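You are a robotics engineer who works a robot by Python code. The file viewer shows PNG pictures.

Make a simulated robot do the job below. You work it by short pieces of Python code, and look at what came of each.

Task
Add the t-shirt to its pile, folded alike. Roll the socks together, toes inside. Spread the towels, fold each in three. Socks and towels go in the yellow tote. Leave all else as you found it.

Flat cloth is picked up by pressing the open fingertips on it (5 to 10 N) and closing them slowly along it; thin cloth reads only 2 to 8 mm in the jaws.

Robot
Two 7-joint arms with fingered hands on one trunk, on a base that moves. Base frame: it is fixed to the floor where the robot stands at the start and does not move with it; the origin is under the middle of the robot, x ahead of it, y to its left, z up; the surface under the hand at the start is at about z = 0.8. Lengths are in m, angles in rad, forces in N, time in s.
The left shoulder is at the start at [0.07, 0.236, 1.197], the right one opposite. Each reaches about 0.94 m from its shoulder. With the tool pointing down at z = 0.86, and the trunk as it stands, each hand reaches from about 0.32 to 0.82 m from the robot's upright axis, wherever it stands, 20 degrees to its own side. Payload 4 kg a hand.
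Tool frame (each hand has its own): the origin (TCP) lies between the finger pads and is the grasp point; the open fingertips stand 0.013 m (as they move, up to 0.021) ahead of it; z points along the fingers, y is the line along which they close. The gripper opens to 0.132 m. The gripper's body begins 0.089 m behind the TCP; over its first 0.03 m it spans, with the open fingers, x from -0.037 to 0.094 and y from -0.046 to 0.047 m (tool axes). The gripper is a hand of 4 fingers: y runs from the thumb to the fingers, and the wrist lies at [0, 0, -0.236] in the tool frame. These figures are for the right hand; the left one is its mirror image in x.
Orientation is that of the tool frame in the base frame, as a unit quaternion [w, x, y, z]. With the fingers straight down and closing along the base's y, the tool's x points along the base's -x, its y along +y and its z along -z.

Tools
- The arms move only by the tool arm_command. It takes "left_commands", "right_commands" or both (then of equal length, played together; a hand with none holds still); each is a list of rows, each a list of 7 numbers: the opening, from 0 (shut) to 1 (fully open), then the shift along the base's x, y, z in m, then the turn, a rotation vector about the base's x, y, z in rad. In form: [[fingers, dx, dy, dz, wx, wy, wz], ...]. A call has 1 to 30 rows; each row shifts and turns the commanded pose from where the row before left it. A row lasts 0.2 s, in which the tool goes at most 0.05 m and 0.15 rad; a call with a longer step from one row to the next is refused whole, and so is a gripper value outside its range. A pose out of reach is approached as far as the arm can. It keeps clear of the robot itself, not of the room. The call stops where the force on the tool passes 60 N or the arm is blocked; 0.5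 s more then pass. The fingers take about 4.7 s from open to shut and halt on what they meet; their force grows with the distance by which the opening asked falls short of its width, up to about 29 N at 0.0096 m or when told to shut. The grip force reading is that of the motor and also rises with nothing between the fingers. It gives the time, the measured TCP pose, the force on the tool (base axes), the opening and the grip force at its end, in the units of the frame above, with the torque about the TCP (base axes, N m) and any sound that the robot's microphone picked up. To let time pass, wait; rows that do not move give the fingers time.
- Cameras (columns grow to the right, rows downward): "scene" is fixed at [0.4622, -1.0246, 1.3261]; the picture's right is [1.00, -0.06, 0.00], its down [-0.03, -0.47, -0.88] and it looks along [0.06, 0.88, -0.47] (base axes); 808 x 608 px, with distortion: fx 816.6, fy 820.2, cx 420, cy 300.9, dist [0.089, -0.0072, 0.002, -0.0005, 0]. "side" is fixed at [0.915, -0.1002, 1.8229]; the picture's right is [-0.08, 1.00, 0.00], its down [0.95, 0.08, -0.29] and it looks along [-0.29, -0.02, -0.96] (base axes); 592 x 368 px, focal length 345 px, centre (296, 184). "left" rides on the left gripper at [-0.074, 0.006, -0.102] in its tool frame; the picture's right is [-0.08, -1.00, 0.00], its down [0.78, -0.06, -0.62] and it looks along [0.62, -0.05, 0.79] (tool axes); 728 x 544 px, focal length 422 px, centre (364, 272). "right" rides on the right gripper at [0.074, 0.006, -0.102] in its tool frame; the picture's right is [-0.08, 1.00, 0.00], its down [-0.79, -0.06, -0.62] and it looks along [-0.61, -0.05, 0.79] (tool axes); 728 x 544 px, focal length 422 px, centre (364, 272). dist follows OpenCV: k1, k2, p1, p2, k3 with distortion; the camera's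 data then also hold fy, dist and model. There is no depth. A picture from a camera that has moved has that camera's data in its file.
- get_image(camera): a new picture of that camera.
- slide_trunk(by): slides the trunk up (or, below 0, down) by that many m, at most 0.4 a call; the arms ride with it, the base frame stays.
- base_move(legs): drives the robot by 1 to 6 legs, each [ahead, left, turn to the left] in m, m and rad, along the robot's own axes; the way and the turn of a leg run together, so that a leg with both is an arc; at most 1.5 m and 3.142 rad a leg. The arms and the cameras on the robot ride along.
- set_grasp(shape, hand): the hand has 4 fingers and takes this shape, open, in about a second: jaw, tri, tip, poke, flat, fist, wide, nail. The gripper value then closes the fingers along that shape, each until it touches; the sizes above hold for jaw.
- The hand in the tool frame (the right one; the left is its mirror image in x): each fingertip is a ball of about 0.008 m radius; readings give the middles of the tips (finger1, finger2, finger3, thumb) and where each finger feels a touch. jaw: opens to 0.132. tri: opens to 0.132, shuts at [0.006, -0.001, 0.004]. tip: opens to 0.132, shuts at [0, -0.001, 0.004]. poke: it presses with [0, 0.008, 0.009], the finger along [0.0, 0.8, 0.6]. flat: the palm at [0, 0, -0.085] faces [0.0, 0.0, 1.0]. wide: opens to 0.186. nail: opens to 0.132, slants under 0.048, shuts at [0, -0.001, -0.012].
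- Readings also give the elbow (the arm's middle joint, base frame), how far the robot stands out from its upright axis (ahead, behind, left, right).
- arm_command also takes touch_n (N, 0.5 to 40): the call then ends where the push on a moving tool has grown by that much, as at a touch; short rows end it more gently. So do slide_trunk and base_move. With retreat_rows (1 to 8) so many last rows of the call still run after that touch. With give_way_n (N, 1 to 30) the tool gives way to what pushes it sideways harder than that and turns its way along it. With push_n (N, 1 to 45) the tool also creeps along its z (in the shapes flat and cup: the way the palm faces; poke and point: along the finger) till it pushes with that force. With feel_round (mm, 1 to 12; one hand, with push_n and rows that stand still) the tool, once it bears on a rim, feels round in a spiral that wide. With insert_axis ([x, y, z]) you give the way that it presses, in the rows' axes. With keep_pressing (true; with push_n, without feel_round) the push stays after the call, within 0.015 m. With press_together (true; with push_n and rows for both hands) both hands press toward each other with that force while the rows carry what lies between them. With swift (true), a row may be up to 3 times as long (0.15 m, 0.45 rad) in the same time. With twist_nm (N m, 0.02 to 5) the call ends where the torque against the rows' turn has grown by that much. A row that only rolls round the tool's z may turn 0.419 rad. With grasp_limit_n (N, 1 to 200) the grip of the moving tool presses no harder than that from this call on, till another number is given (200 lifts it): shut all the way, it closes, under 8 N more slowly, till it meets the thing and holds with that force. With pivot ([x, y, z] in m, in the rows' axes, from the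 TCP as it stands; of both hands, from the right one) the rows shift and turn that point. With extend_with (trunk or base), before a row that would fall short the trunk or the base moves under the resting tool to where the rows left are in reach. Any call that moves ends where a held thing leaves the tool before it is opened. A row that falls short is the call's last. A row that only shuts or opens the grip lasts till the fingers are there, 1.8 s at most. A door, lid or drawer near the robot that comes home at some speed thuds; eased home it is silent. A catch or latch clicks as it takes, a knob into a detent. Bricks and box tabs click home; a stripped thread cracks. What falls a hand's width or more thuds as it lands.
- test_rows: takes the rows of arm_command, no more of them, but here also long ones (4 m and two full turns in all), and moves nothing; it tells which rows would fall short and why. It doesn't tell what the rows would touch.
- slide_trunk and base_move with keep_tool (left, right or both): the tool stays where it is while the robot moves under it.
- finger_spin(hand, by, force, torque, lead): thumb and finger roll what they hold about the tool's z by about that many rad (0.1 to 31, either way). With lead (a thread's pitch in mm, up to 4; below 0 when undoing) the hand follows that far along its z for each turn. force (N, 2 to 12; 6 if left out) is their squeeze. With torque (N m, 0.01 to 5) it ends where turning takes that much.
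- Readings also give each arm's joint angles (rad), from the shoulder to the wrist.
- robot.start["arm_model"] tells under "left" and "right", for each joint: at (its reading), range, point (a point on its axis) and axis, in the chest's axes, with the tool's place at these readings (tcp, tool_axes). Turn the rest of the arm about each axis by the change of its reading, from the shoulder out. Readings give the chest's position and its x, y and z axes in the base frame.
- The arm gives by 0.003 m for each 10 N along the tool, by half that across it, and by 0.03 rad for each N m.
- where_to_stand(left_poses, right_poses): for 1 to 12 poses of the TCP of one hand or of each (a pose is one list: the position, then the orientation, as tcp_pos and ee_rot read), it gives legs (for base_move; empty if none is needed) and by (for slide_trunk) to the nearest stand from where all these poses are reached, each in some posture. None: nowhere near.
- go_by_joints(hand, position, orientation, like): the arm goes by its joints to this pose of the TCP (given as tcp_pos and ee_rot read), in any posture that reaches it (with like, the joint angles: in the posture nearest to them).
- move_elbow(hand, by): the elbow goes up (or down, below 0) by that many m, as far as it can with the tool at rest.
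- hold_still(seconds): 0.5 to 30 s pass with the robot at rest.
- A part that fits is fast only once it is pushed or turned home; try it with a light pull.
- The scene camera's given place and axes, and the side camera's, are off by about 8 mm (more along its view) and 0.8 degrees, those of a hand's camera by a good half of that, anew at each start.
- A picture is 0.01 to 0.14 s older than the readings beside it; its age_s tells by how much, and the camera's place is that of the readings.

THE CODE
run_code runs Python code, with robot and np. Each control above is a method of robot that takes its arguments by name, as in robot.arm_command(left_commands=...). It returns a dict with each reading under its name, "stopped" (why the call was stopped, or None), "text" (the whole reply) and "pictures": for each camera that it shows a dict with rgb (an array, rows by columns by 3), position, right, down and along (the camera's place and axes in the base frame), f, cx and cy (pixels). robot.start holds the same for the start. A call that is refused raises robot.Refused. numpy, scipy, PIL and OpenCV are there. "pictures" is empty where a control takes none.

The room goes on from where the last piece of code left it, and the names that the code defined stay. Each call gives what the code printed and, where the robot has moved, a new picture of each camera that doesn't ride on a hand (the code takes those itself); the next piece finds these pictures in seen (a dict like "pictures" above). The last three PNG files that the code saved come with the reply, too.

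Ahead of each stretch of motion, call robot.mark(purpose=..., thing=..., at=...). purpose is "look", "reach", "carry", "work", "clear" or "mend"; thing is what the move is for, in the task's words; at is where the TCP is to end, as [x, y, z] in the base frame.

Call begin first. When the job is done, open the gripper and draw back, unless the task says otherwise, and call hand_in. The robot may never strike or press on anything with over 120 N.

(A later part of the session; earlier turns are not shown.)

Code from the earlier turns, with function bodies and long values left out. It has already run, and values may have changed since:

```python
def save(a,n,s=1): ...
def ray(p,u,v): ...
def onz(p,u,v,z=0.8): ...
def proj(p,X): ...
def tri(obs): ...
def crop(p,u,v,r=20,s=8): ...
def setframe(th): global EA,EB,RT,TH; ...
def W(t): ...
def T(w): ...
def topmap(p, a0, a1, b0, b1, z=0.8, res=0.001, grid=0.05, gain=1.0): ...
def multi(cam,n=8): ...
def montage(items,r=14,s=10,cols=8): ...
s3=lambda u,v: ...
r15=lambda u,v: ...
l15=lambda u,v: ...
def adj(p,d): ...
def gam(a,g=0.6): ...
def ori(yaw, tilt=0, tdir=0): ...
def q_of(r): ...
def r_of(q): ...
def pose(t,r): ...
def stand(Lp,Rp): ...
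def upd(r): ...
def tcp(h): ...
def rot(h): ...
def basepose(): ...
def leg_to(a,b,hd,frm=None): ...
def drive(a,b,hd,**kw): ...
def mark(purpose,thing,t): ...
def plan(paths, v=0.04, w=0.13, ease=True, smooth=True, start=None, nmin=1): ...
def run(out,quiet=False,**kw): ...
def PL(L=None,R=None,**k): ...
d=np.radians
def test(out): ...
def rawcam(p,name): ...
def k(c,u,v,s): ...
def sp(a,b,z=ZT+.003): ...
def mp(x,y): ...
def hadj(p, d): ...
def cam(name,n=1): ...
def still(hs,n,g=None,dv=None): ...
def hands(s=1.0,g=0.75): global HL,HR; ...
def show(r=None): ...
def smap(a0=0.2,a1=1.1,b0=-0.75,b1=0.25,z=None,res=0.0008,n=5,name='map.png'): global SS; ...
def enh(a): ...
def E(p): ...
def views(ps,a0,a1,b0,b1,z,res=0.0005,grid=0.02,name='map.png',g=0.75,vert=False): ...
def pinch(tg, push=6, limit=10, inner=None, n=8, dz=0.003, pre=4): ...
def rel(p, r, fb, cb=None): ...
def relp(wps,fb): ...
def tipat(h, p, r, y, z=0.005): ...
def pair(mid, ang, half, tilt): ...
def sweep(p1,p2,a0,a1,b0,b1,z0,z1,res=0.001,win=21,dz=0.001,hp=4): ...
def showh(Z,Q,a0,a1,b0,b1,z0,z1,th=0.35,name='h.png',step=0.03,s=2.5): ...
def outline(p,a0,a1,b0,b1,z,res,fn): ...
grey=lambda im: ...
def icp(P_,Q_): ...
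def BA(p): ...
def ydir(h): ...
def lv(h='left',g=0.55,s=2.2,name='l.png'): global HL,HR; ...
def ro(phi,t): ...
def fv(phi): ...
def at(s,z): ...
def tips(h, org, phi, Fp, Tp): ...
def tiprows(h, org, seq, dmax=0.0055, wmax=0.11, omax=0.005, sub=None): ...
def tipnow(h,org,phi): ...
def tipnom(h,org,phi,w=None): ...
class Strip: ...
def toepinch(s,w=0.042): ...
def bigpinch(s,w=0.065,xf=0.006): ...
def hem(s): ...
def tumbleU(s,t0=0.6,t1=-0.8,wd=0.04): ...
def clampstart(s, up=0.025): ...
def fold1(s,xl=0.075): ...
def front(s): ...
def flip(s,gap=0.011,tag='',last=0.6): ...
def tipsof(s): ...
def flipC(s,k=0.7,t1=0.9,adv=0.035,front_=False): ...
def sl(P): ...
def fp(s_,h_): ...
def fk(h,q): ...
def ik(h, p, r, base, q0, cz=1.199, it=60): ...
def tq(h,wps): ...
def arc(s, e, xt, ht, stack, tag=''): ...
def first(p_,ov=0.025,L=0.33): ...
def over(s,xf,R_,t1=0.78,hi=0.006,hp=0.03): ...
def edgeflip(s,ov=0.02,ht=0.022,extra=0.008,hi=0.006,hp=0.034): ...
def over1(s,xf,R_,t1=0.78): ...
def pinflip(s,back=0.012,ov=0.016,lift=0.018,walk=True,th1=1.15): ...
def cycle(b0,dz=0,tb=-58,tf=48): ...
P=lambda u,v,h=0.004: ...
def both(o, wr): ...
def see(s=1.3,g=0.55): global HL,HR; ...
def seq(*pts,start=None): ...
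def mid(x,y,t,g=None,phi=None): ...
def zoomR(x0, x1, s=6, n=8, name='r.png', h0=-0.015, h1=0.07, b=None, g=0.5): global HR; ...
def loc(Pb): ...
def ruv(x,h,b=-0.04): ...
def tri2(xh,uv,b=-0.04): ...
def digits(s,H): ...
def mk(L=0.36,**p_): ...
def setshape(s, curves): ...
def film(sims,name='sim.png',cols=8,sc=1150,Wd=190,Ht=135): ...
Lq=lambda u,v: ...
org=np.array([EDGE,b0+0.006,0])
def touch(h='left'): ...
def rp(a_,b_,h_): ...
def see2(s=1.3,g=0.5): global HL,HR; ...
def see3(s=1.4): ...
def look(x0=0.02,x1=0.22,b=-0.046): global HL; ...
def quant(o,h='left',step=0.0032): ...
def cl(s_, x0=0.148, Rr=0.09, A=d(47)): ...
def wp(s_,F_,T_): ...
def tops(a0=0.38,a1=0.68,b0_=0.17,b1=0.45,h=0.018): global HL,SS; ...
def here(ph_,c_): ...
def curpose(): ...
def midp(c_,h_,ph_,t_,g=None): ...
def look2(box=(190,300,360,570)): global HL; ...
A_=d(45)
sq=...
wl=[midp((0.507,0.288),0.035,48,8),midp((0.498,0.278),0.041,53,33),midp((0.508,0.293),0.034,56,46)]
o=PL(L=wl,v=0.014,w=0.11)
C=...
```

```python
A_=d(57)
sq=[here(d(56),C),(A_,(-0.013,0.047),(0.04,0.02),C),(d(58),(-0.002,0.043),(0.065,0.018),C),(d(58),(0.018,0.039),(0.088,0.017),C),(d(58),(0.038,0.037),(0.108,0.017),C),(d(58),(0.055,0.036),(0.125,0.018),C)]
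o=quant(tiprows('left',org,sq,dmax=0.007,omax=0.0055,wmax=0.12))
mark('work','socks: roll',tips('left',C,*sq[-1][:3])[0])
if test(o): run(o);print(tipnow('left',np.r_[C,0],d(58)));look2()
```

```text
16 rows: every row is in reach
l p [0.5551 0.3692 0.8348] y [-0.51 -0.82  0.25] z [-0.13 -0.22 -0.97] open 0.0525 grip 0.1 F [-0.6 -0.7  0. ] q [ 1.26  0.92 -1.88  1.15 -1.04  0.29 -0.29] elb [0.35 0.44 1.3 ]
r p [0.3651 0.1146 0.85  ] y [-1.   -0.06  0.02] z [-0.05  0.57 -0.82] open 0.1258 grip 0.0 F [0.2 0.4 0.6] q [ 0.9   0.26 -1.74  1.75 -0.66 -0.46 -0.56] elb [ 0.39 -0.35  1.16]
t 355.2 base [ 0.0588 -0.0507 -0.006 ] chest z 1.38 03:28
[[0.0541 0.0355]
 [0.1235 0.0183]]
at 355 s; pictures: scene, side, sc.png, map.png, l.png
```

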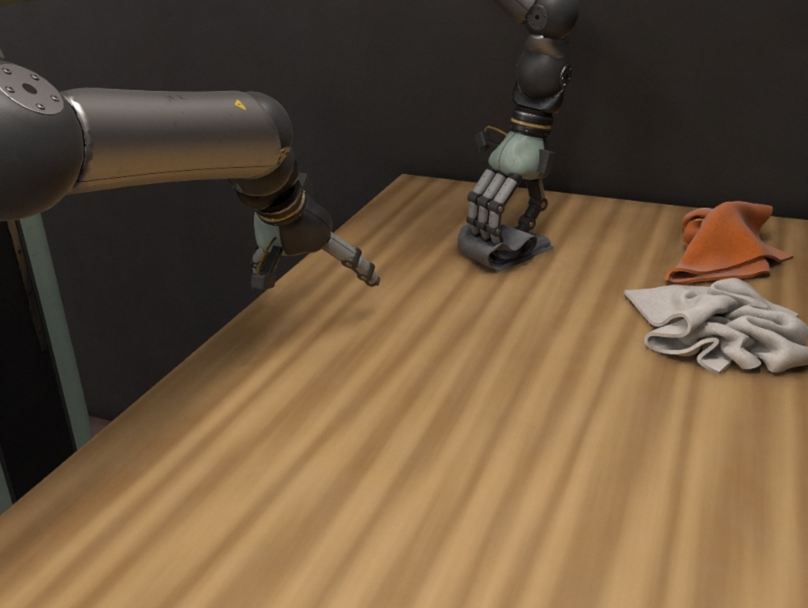

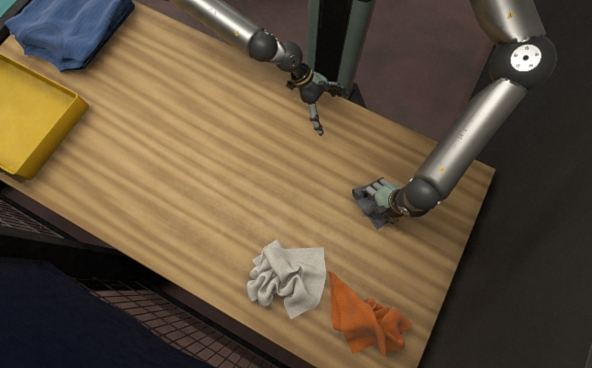

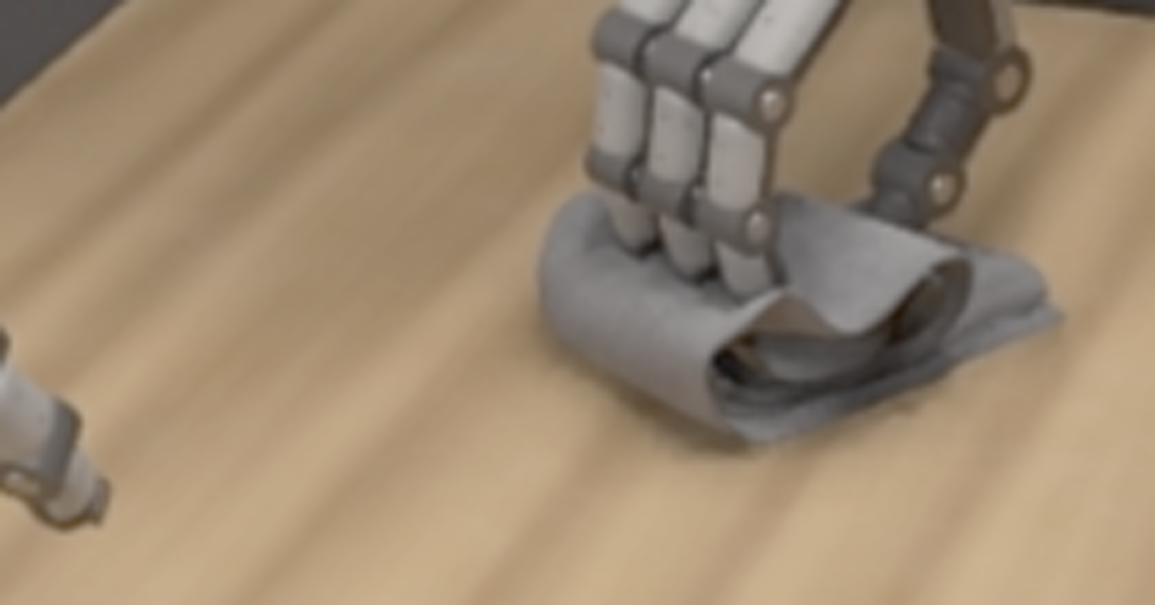

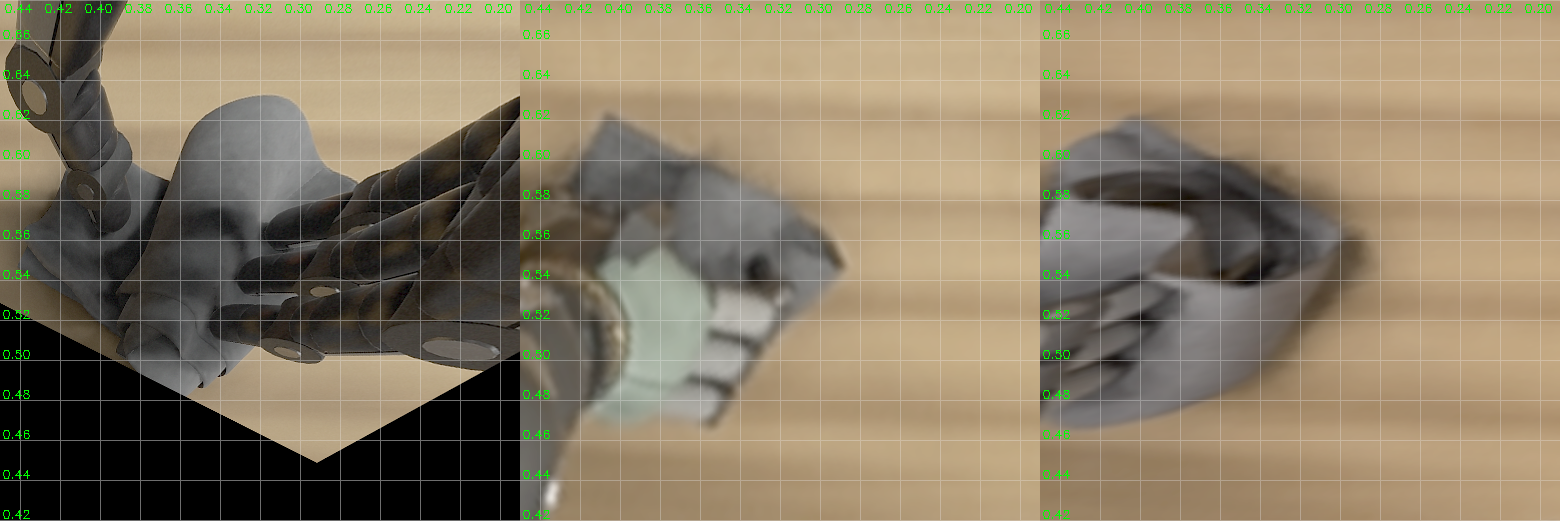

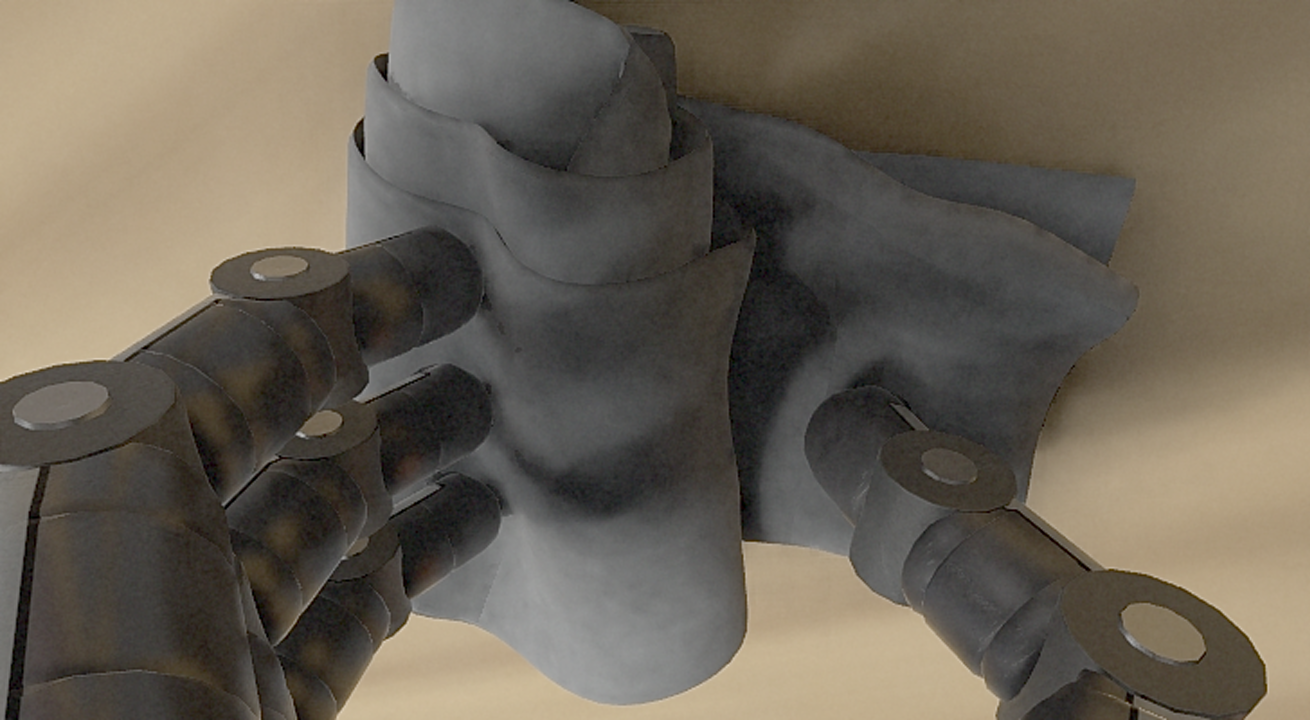

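```python
look2()
print(tcp('left'),tcp('right'),basepose())
```

```text
[0.5551 0.3692 0.8348] [0.3651 0.1146 0.85  ] [ 0.0588 -0.0507 -0.006 ]
at 355 s; pictures: sc.png, map.png, l.png
```

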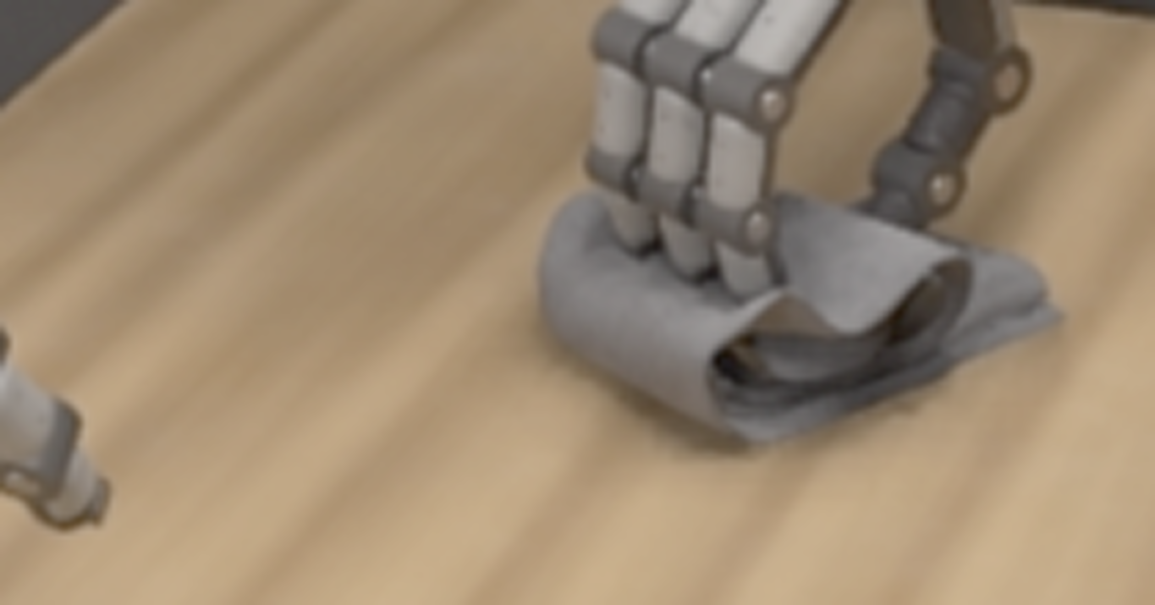

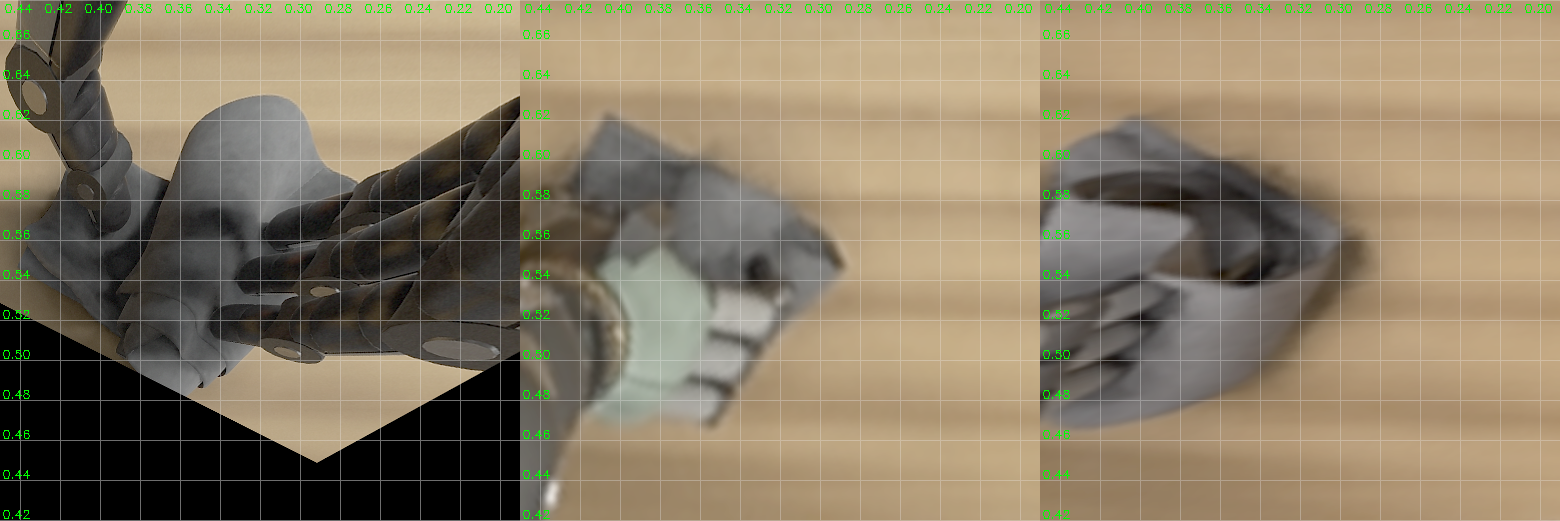

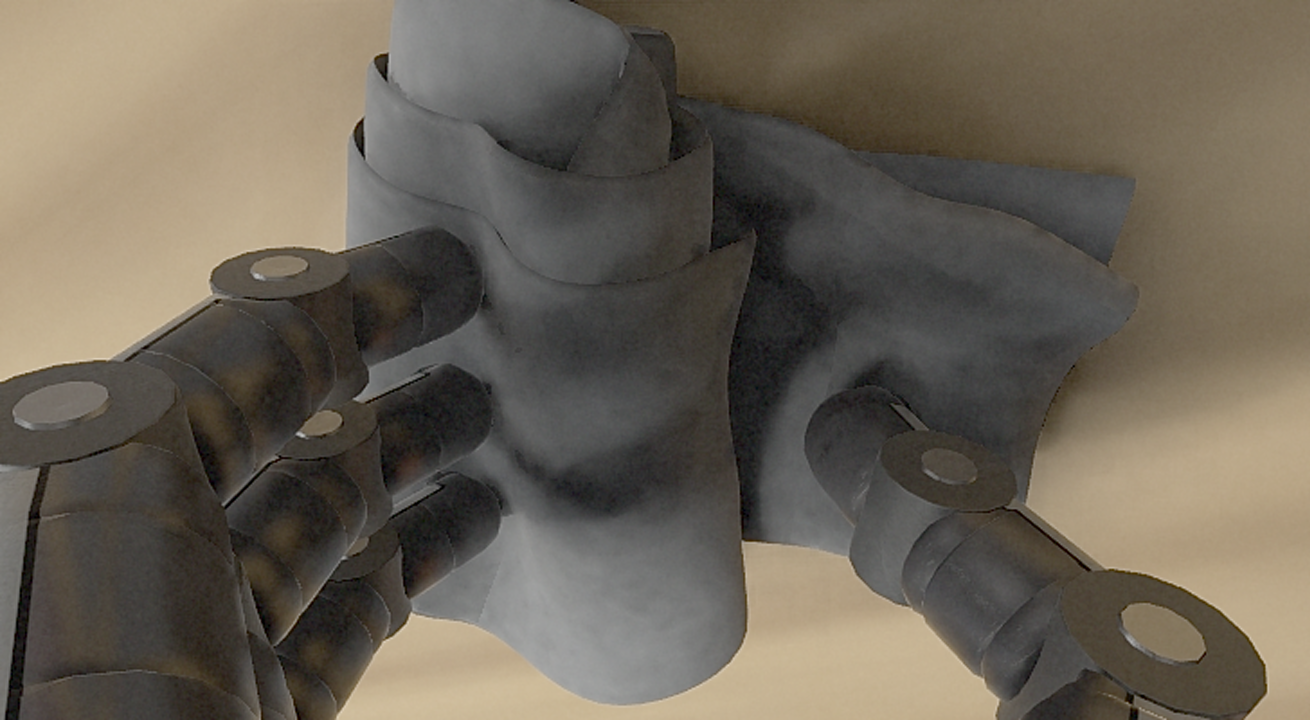

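```python
ph=d(57);C=np.array([0.542,0.345])
print(tipnom('left',np.r_[C,0],ph))
seq=[curpose(),(ph,(-0.012,0.058),(0.058,0.045),C),(ph,(-0.056,0.052),(0.05,0.058),C),(ph,(-0.06,0.035),(0.048,0.056),C)]
o=tiprows('left',C,seq,dmax=0.012,omax=0.012)
mark('reach','socks',tips('left',C,*seq[-1][:3])[0])
if test(o): run(o)
look2()
```

```text
[[-0.0068  0.0355]
 [ 0.0614  0.0178]]
8 rows: every row is in reach
l p [0.5374 0.3393 0.8541] y [-0.53 -0.82 -0.19] z [ 0.1   0.16 -0.98] open 0.0918 grip 0.1 F [-0.1 -0.3  0. ] q [ 1.32  1.   -1.94  1.7  -1.03 -0.4   0.11] elb [0.34 0.46 1.32]
r p [0.3649 0.1147 0.85  ] y [-1.   -0.06  0.02] z [-0.05  0.57 -0.82] open 0.1258 grip 0.0 F [-0.1  0.4  0.5] q [ 0.9   0.26 -1.74  1.75 -0.66 -0.46 -0.56] elb [ 0.39 -0.35  1.16]
t 358.2 base [ 0.0587 -0.0506 -0.006 ] chest z 1.3805 03:30
at 358 s; pictures: scene, side, sc.png, map.png, l.png
```

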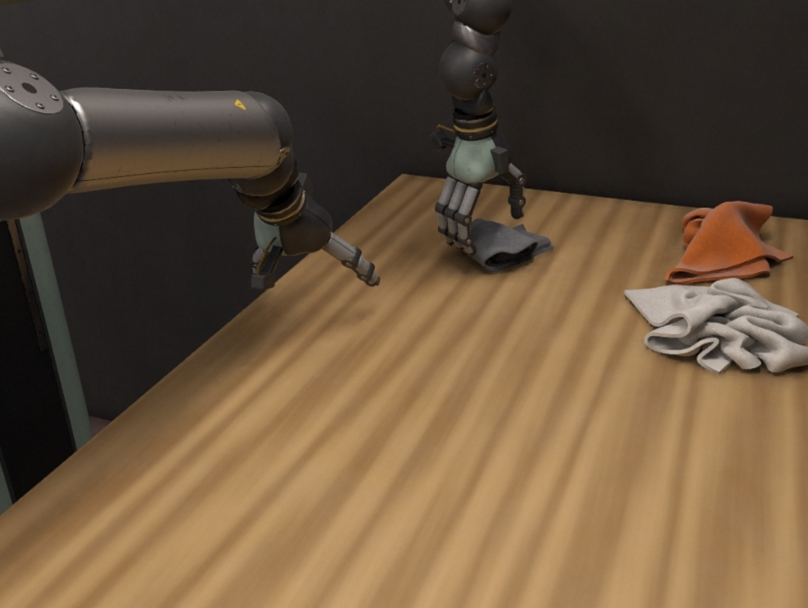

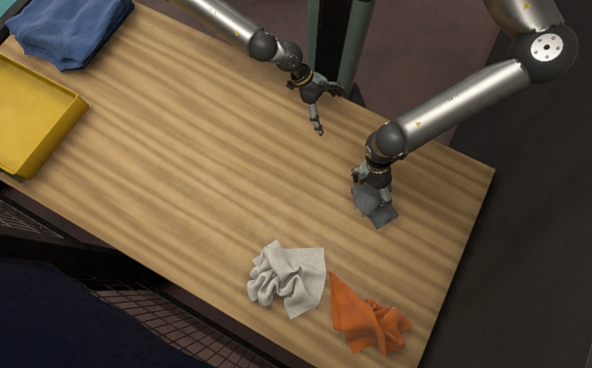

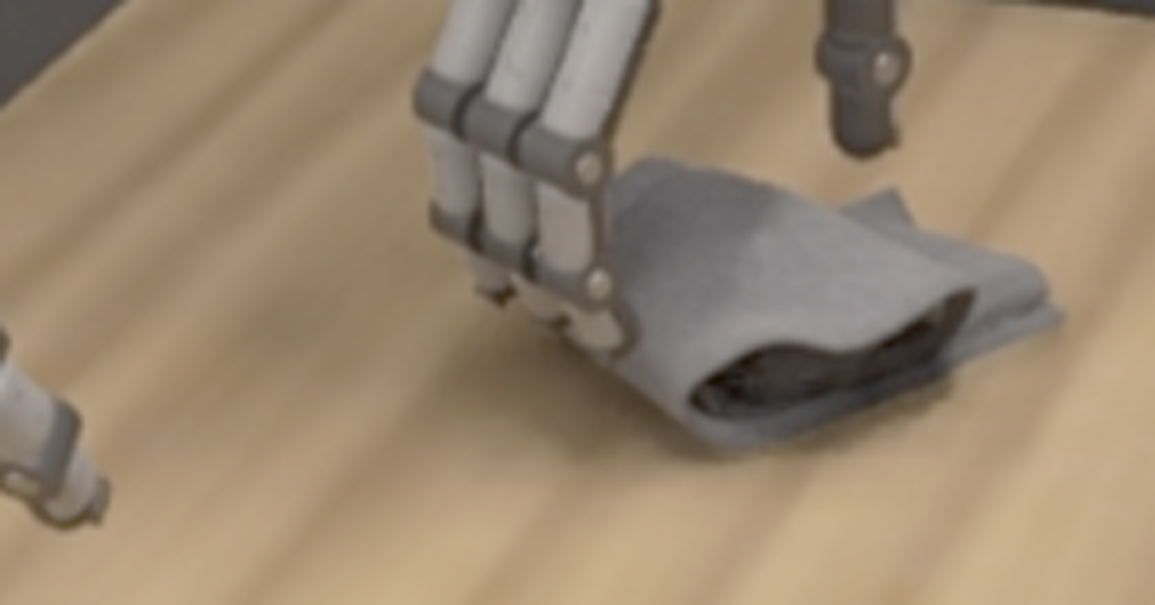

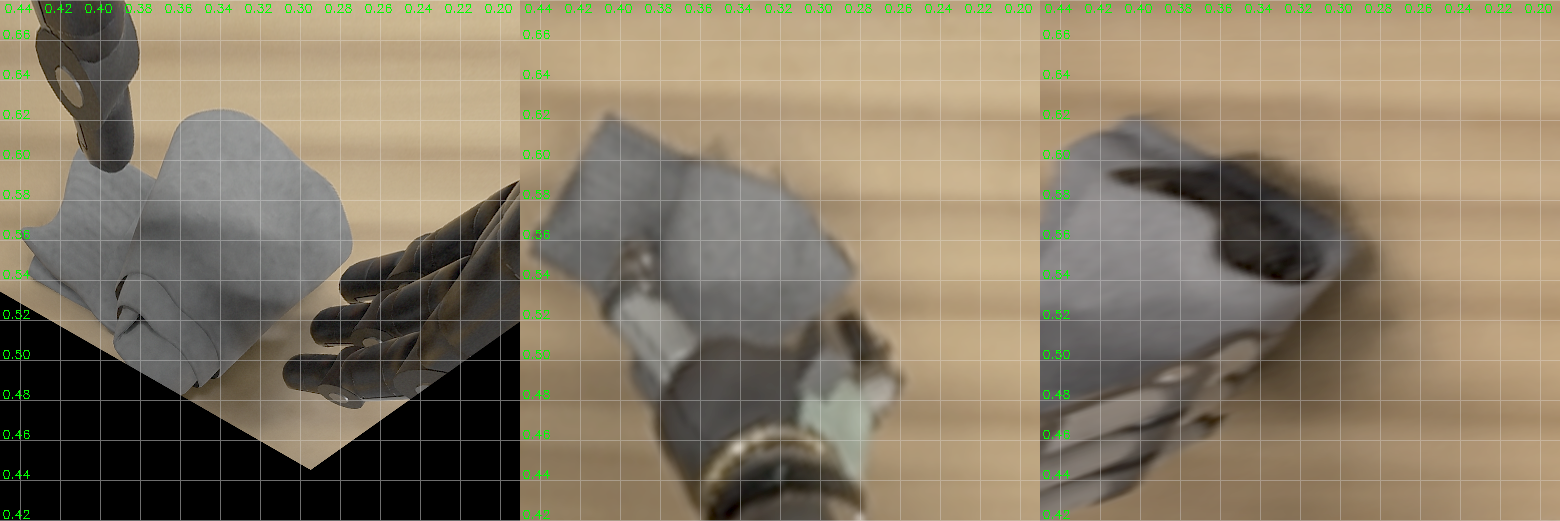

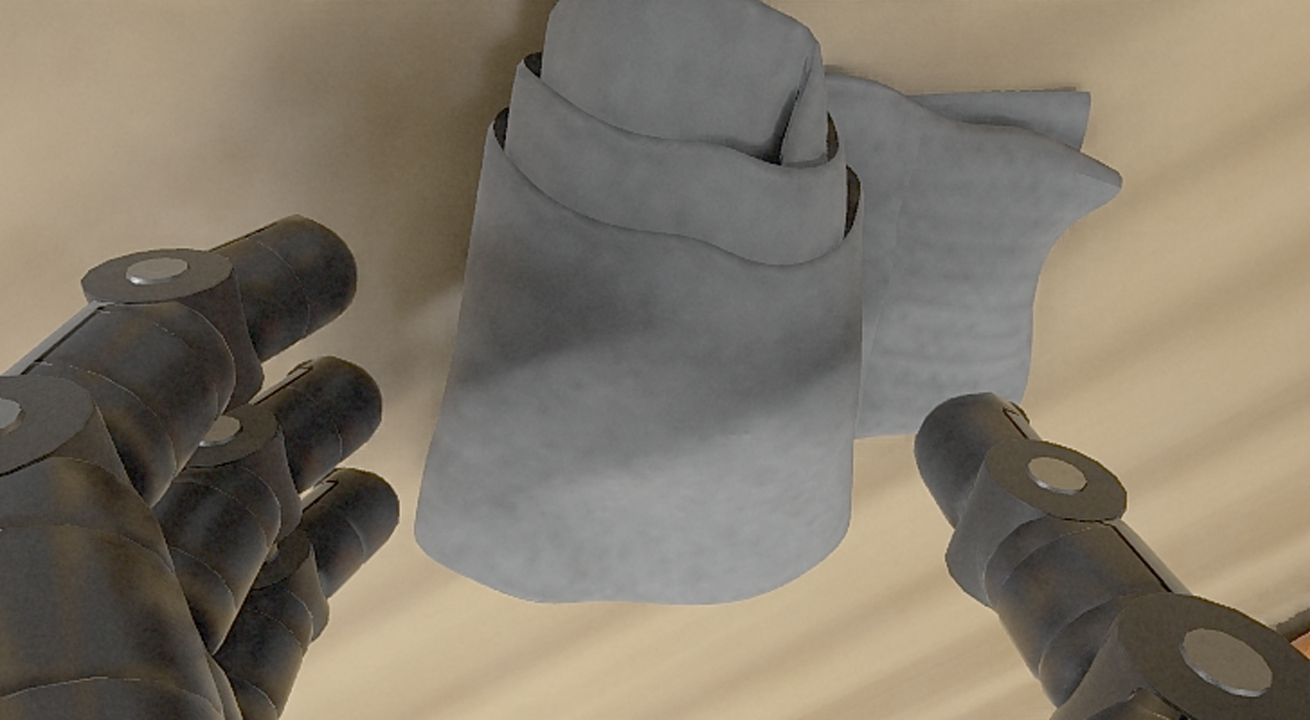

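```python
ph=d(56);C=np.array([0.543,0.343])
seq=[curpose(),(ph,(-0.056,0.0105),(0.047,0.031),C),(ph,(-0.026,0.012),(0.031,0.028),C),(ph,(-0.021,0.0135),(0.024,0.028),C)]
o=quant(tiprows('left',C,seq,dmax=0.0065,omax=0.0055))
mark('work','socks',tips('left',C,*seq[-1][:3])[0])
if test(o): run(o,grasp_limit_n=12)
print(tq('left',[midp((0.53,0.325),0.04,56,20),midp((0.505,0.29),0.042,56,54)]))
print(tipnow('left',C,ph))
look2()
```

```text
16 rows: every row is in reach
l p [0.5428 0.342  0.8283] y [-0.53 -0.79 -0.3 ] z [ 0.17  0.25 -0.95] open 0.0289 grip 7.0 F [ 0.2 -0.4  0.2] q [ 1.26  0.94 -1.96  1.68 -0.97 -0.55  0.11] elb [0.35 0.45 1.3 ]
r p [0.365  0.1147 0.85  ] y [-1.   -0.06  0.02] z [-0.05  0.57 -0.82] open 0.1258 grip 0.2 F [-0.2  0.4  0.3] q [ 0.9   0.26 -1.74  1.75 -0.66 -0.46 -0.56] elb [ 0.39 -0.35  1.16]
t 361.9 base [ 0.0588 -0.0507 -0.006 ] chest z 1.3805 03:31
every row is in reach
[[-0.0186  0.0149]
 [ 0.0195  0.0301]]
at 363 s; pictures: scene, side, sc.png, map.png, l.png
```

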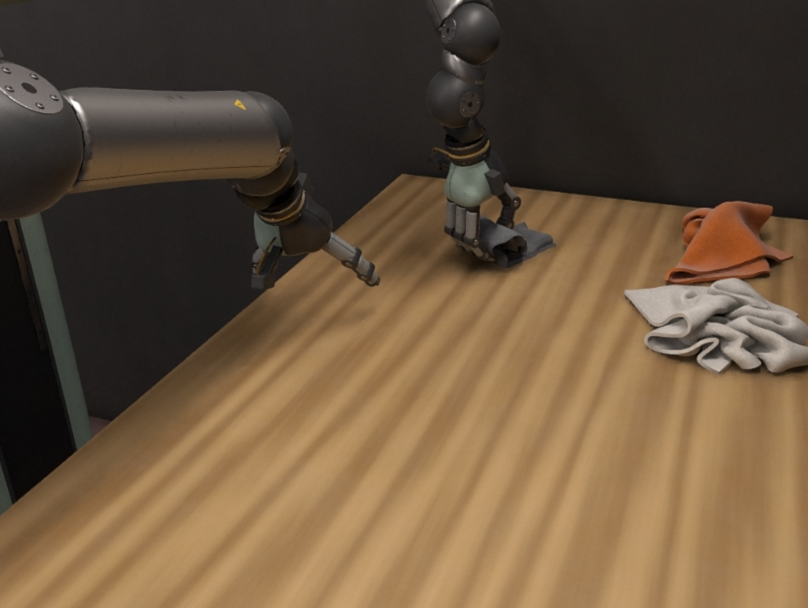

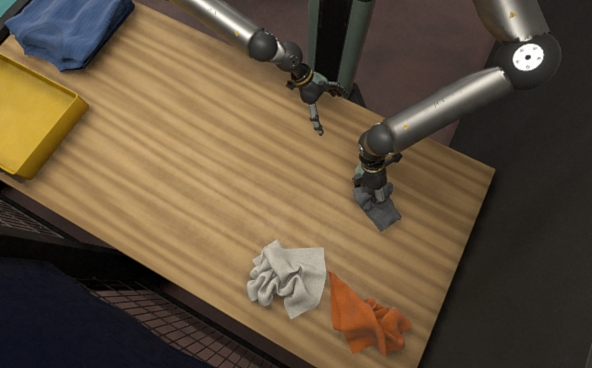

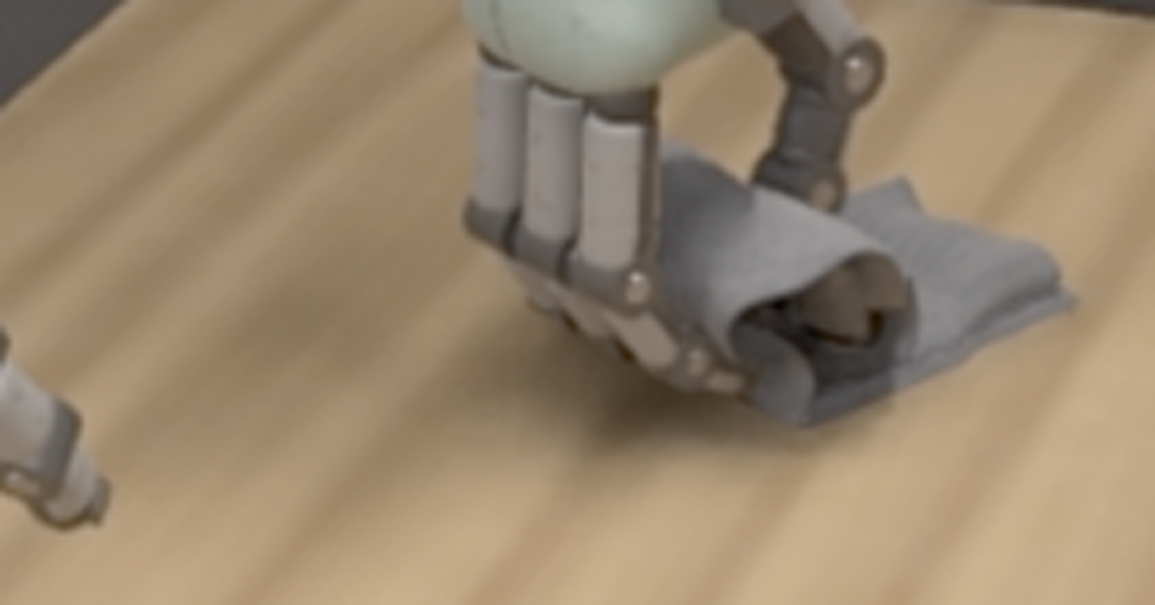

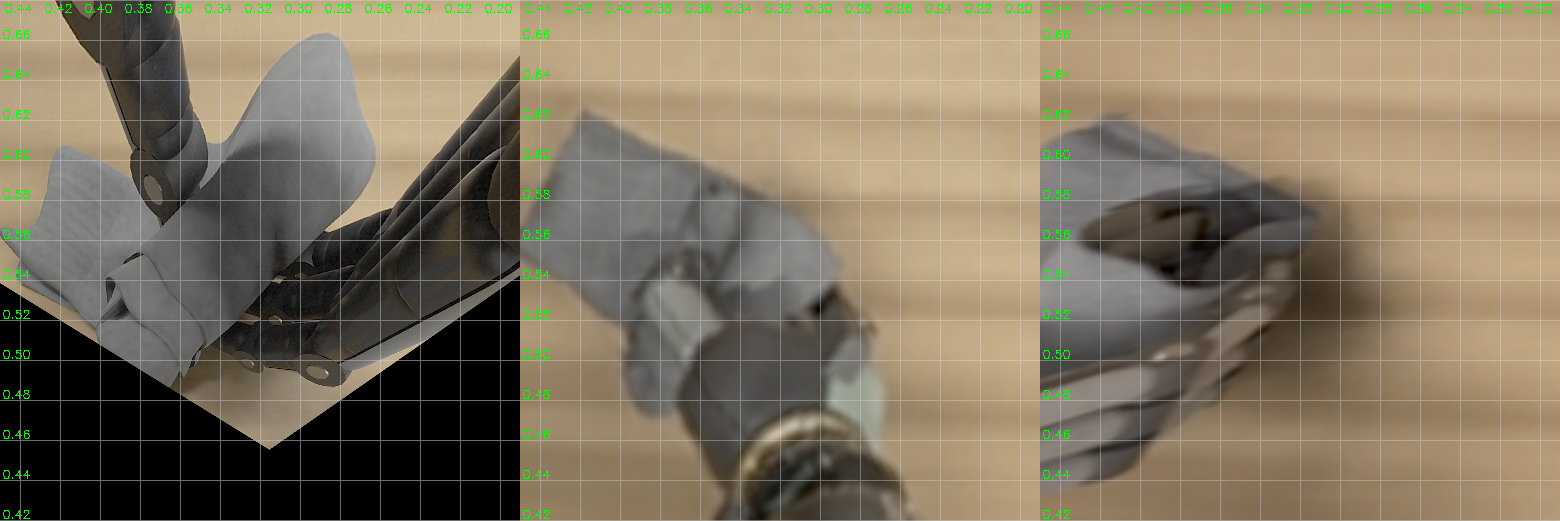

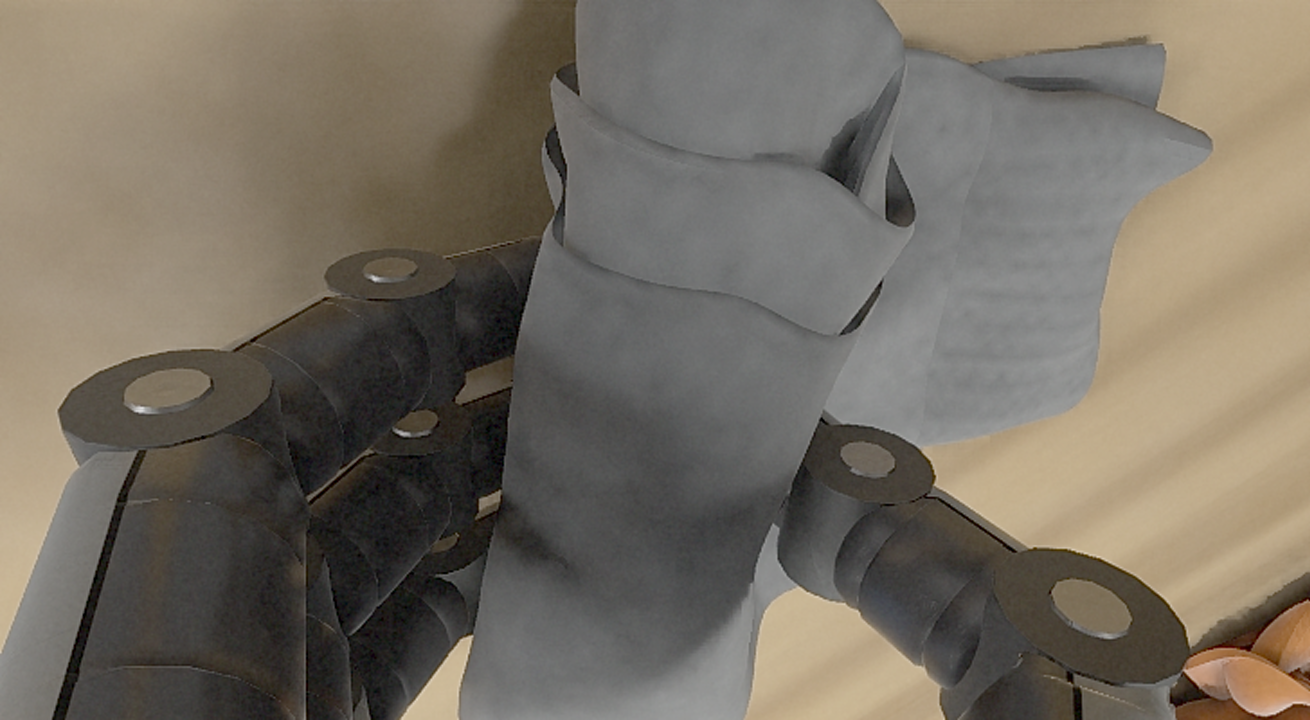

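```python
wp=[midp((0.538,0.335),0.036,56,-5),midp((0.523,0.315),0.044,56,24),midp((0.507,0.292),0.038,56,54)]
o=PL(L=wp,v=0.012,w=0.10)
mark('work','socks',wp[-1][0])
if test(o): run(o)
C=np.array([0.507,0.292]);print(tipnow('left',C,ph),tipnom('left',np.r_[C,0],ph))
look2()
```

```text
14 rows: every row is in reach
l p [0.5099 0.2953 0.8446] y [-0.33 -0.49  0.8 ] z [-0.45 -0.67 -0.59] open 0.0250 grip 1.1 F [-0.9  0.4 -1.3] q [ 1.14  0.47 -2.53  0.44 -0.89  1.59 -0.42] elb [0.41 0.32 1.22]
r p [0.3649 0.1148 0.8501] y [-1.   -0.06  0.02] z [-0.05  0.57 -0.82] open 0.1258 grip 0.1 F [0.2 0.3 0.7] q [ 0.9   0.26 -1.74  1.75 -0.66 -0.46 -0.56] elb [ 0.39 -0.35  1.16]
t 365.9 base [ 0.0587 -0.0506 -0.006 ] chest z 1.38 03:32
[[-0.0115  0.0534]
 [ 0.0154  0.0213]] [[-0.0114  0.0549]
 [ 0.0141  0.0203]]
at 366 s; pictures: scene, side, sc.png, map.png, l.png
```

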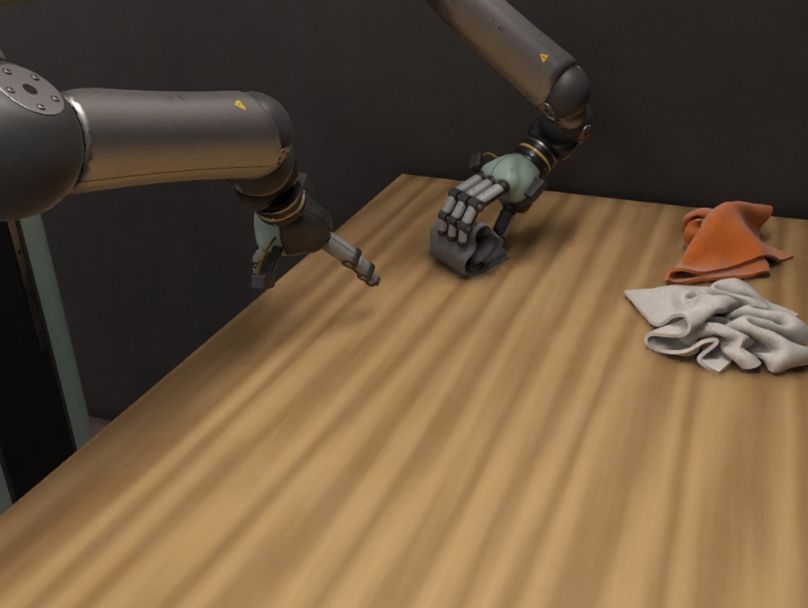

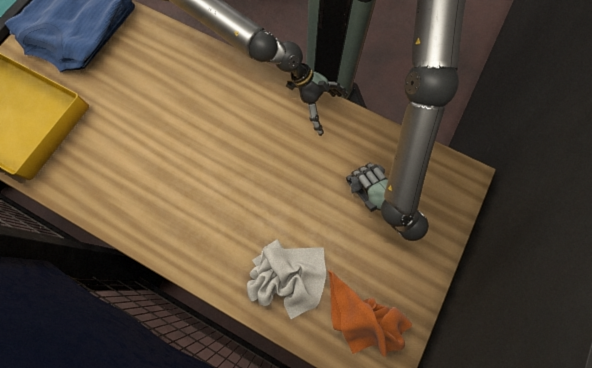

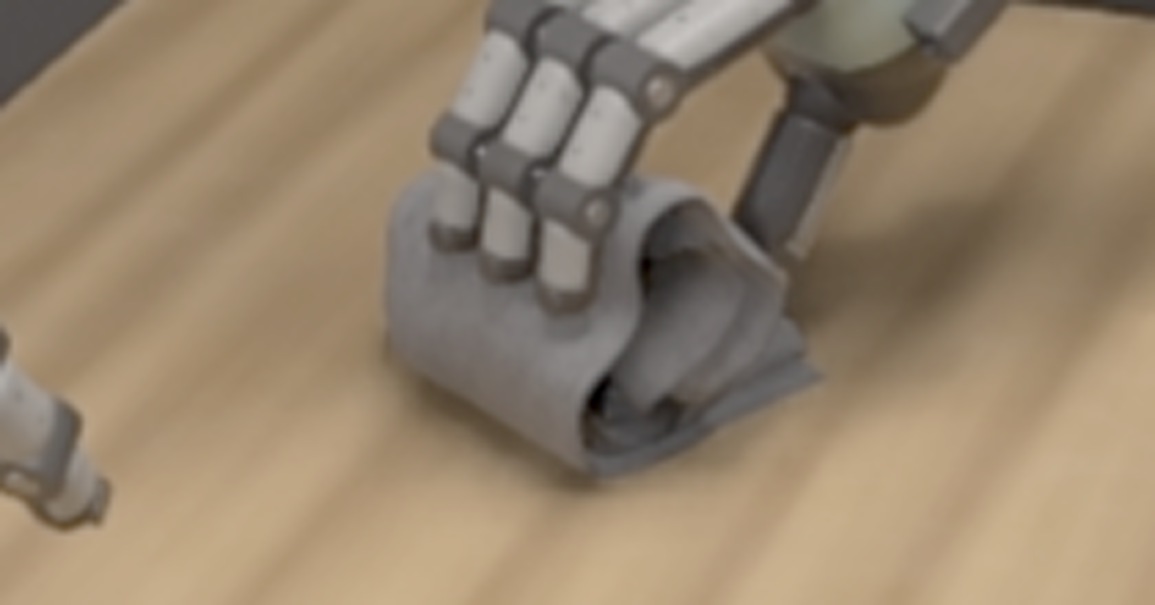

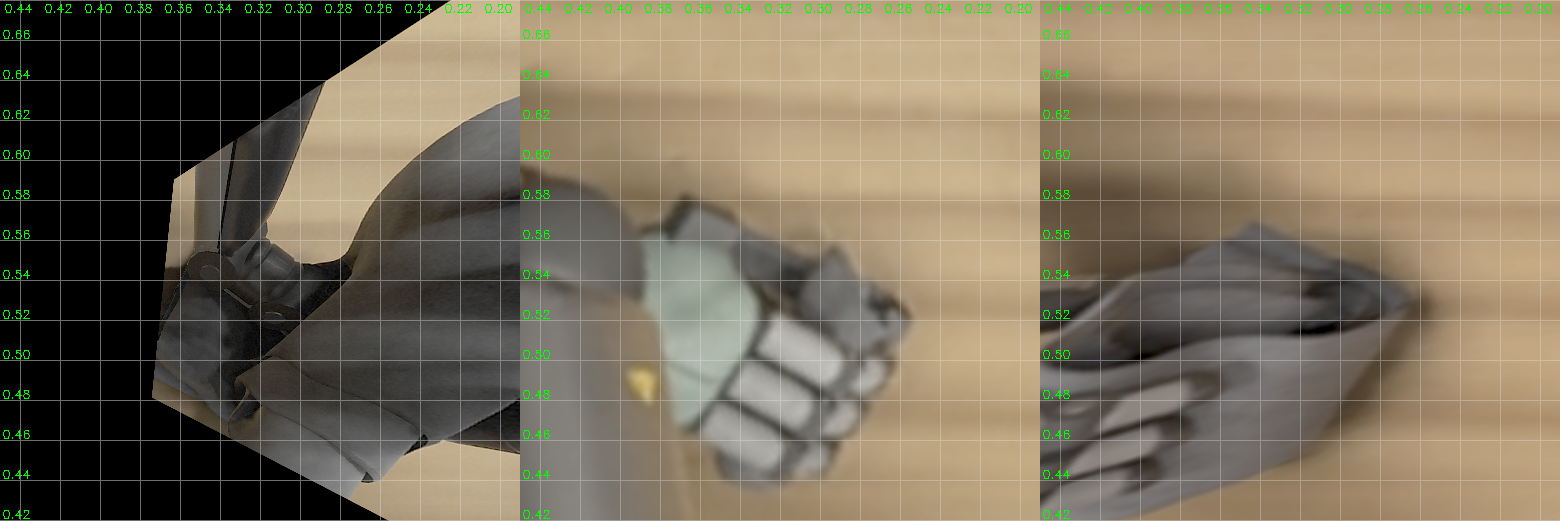

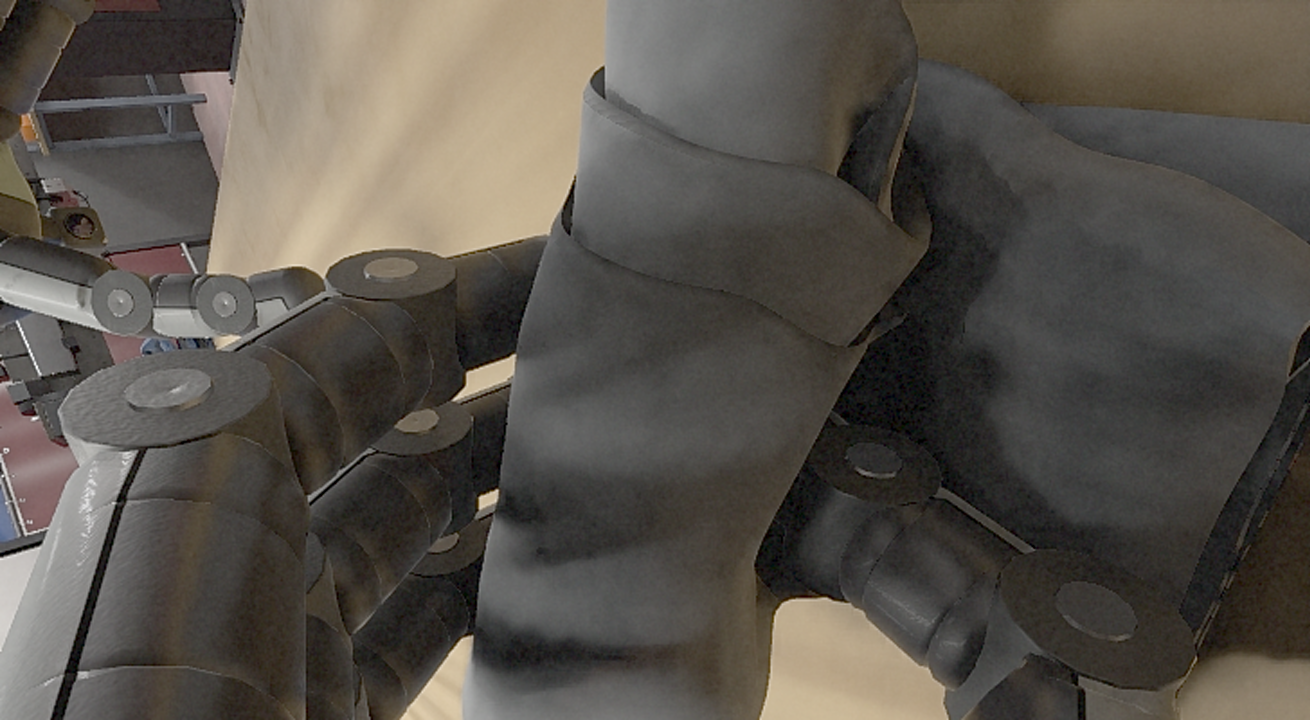

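```python
seq=[curpose(),(ph,(-0.005,0.056),(0.045,0.022),C),(ph,(0.008,0.054),(0.078,0.022),C),(ph,(0.03,0.050),(0.105,0.026),C)]
o=quant(tiprows('left',C,seq,dmax=0.0065,omax=0.0055))
mark('work','socks',tips('left',C,*seq[-1][:3])[0])
if test(o): run(o)
print(tipnow('left',C,ph))
look2()
```

```text
12 rows: every row is in reach
l p [0.5442 0.3485 0.8468] y [-0.53 -0.79  0.31] z [-0.17 -0.26 -0.95] open 0.0580 grip 0.1 F [-0.5 -0.4 -0.4] q [ 1.26  0.93 -1.86  1.19 -1.09  0.32 -0.3 ] elb [0.35 0.44 1.3 ]
r p [0.3649 0.1147 0.85  ] y [-1.   -0.06  0.02] z [-0.05  0.57 -0.82] open 0.1258 grip 0.0 F [0.1 0.5 0.9] q [ 0.9   0.26 -1.74  1.75 -0.66 -0.46 -0.56] elb [ 0.39 -0.35  1.16]
t 369.1 base [ 0.0587 -0.0506 -0.006 ] chest z 1.3805 03:33
[[0.0305 0.0496]
 [0.1029 0.0273]]
at 369 s; pictures: scene, side, sc.png, map.png, l.png
```

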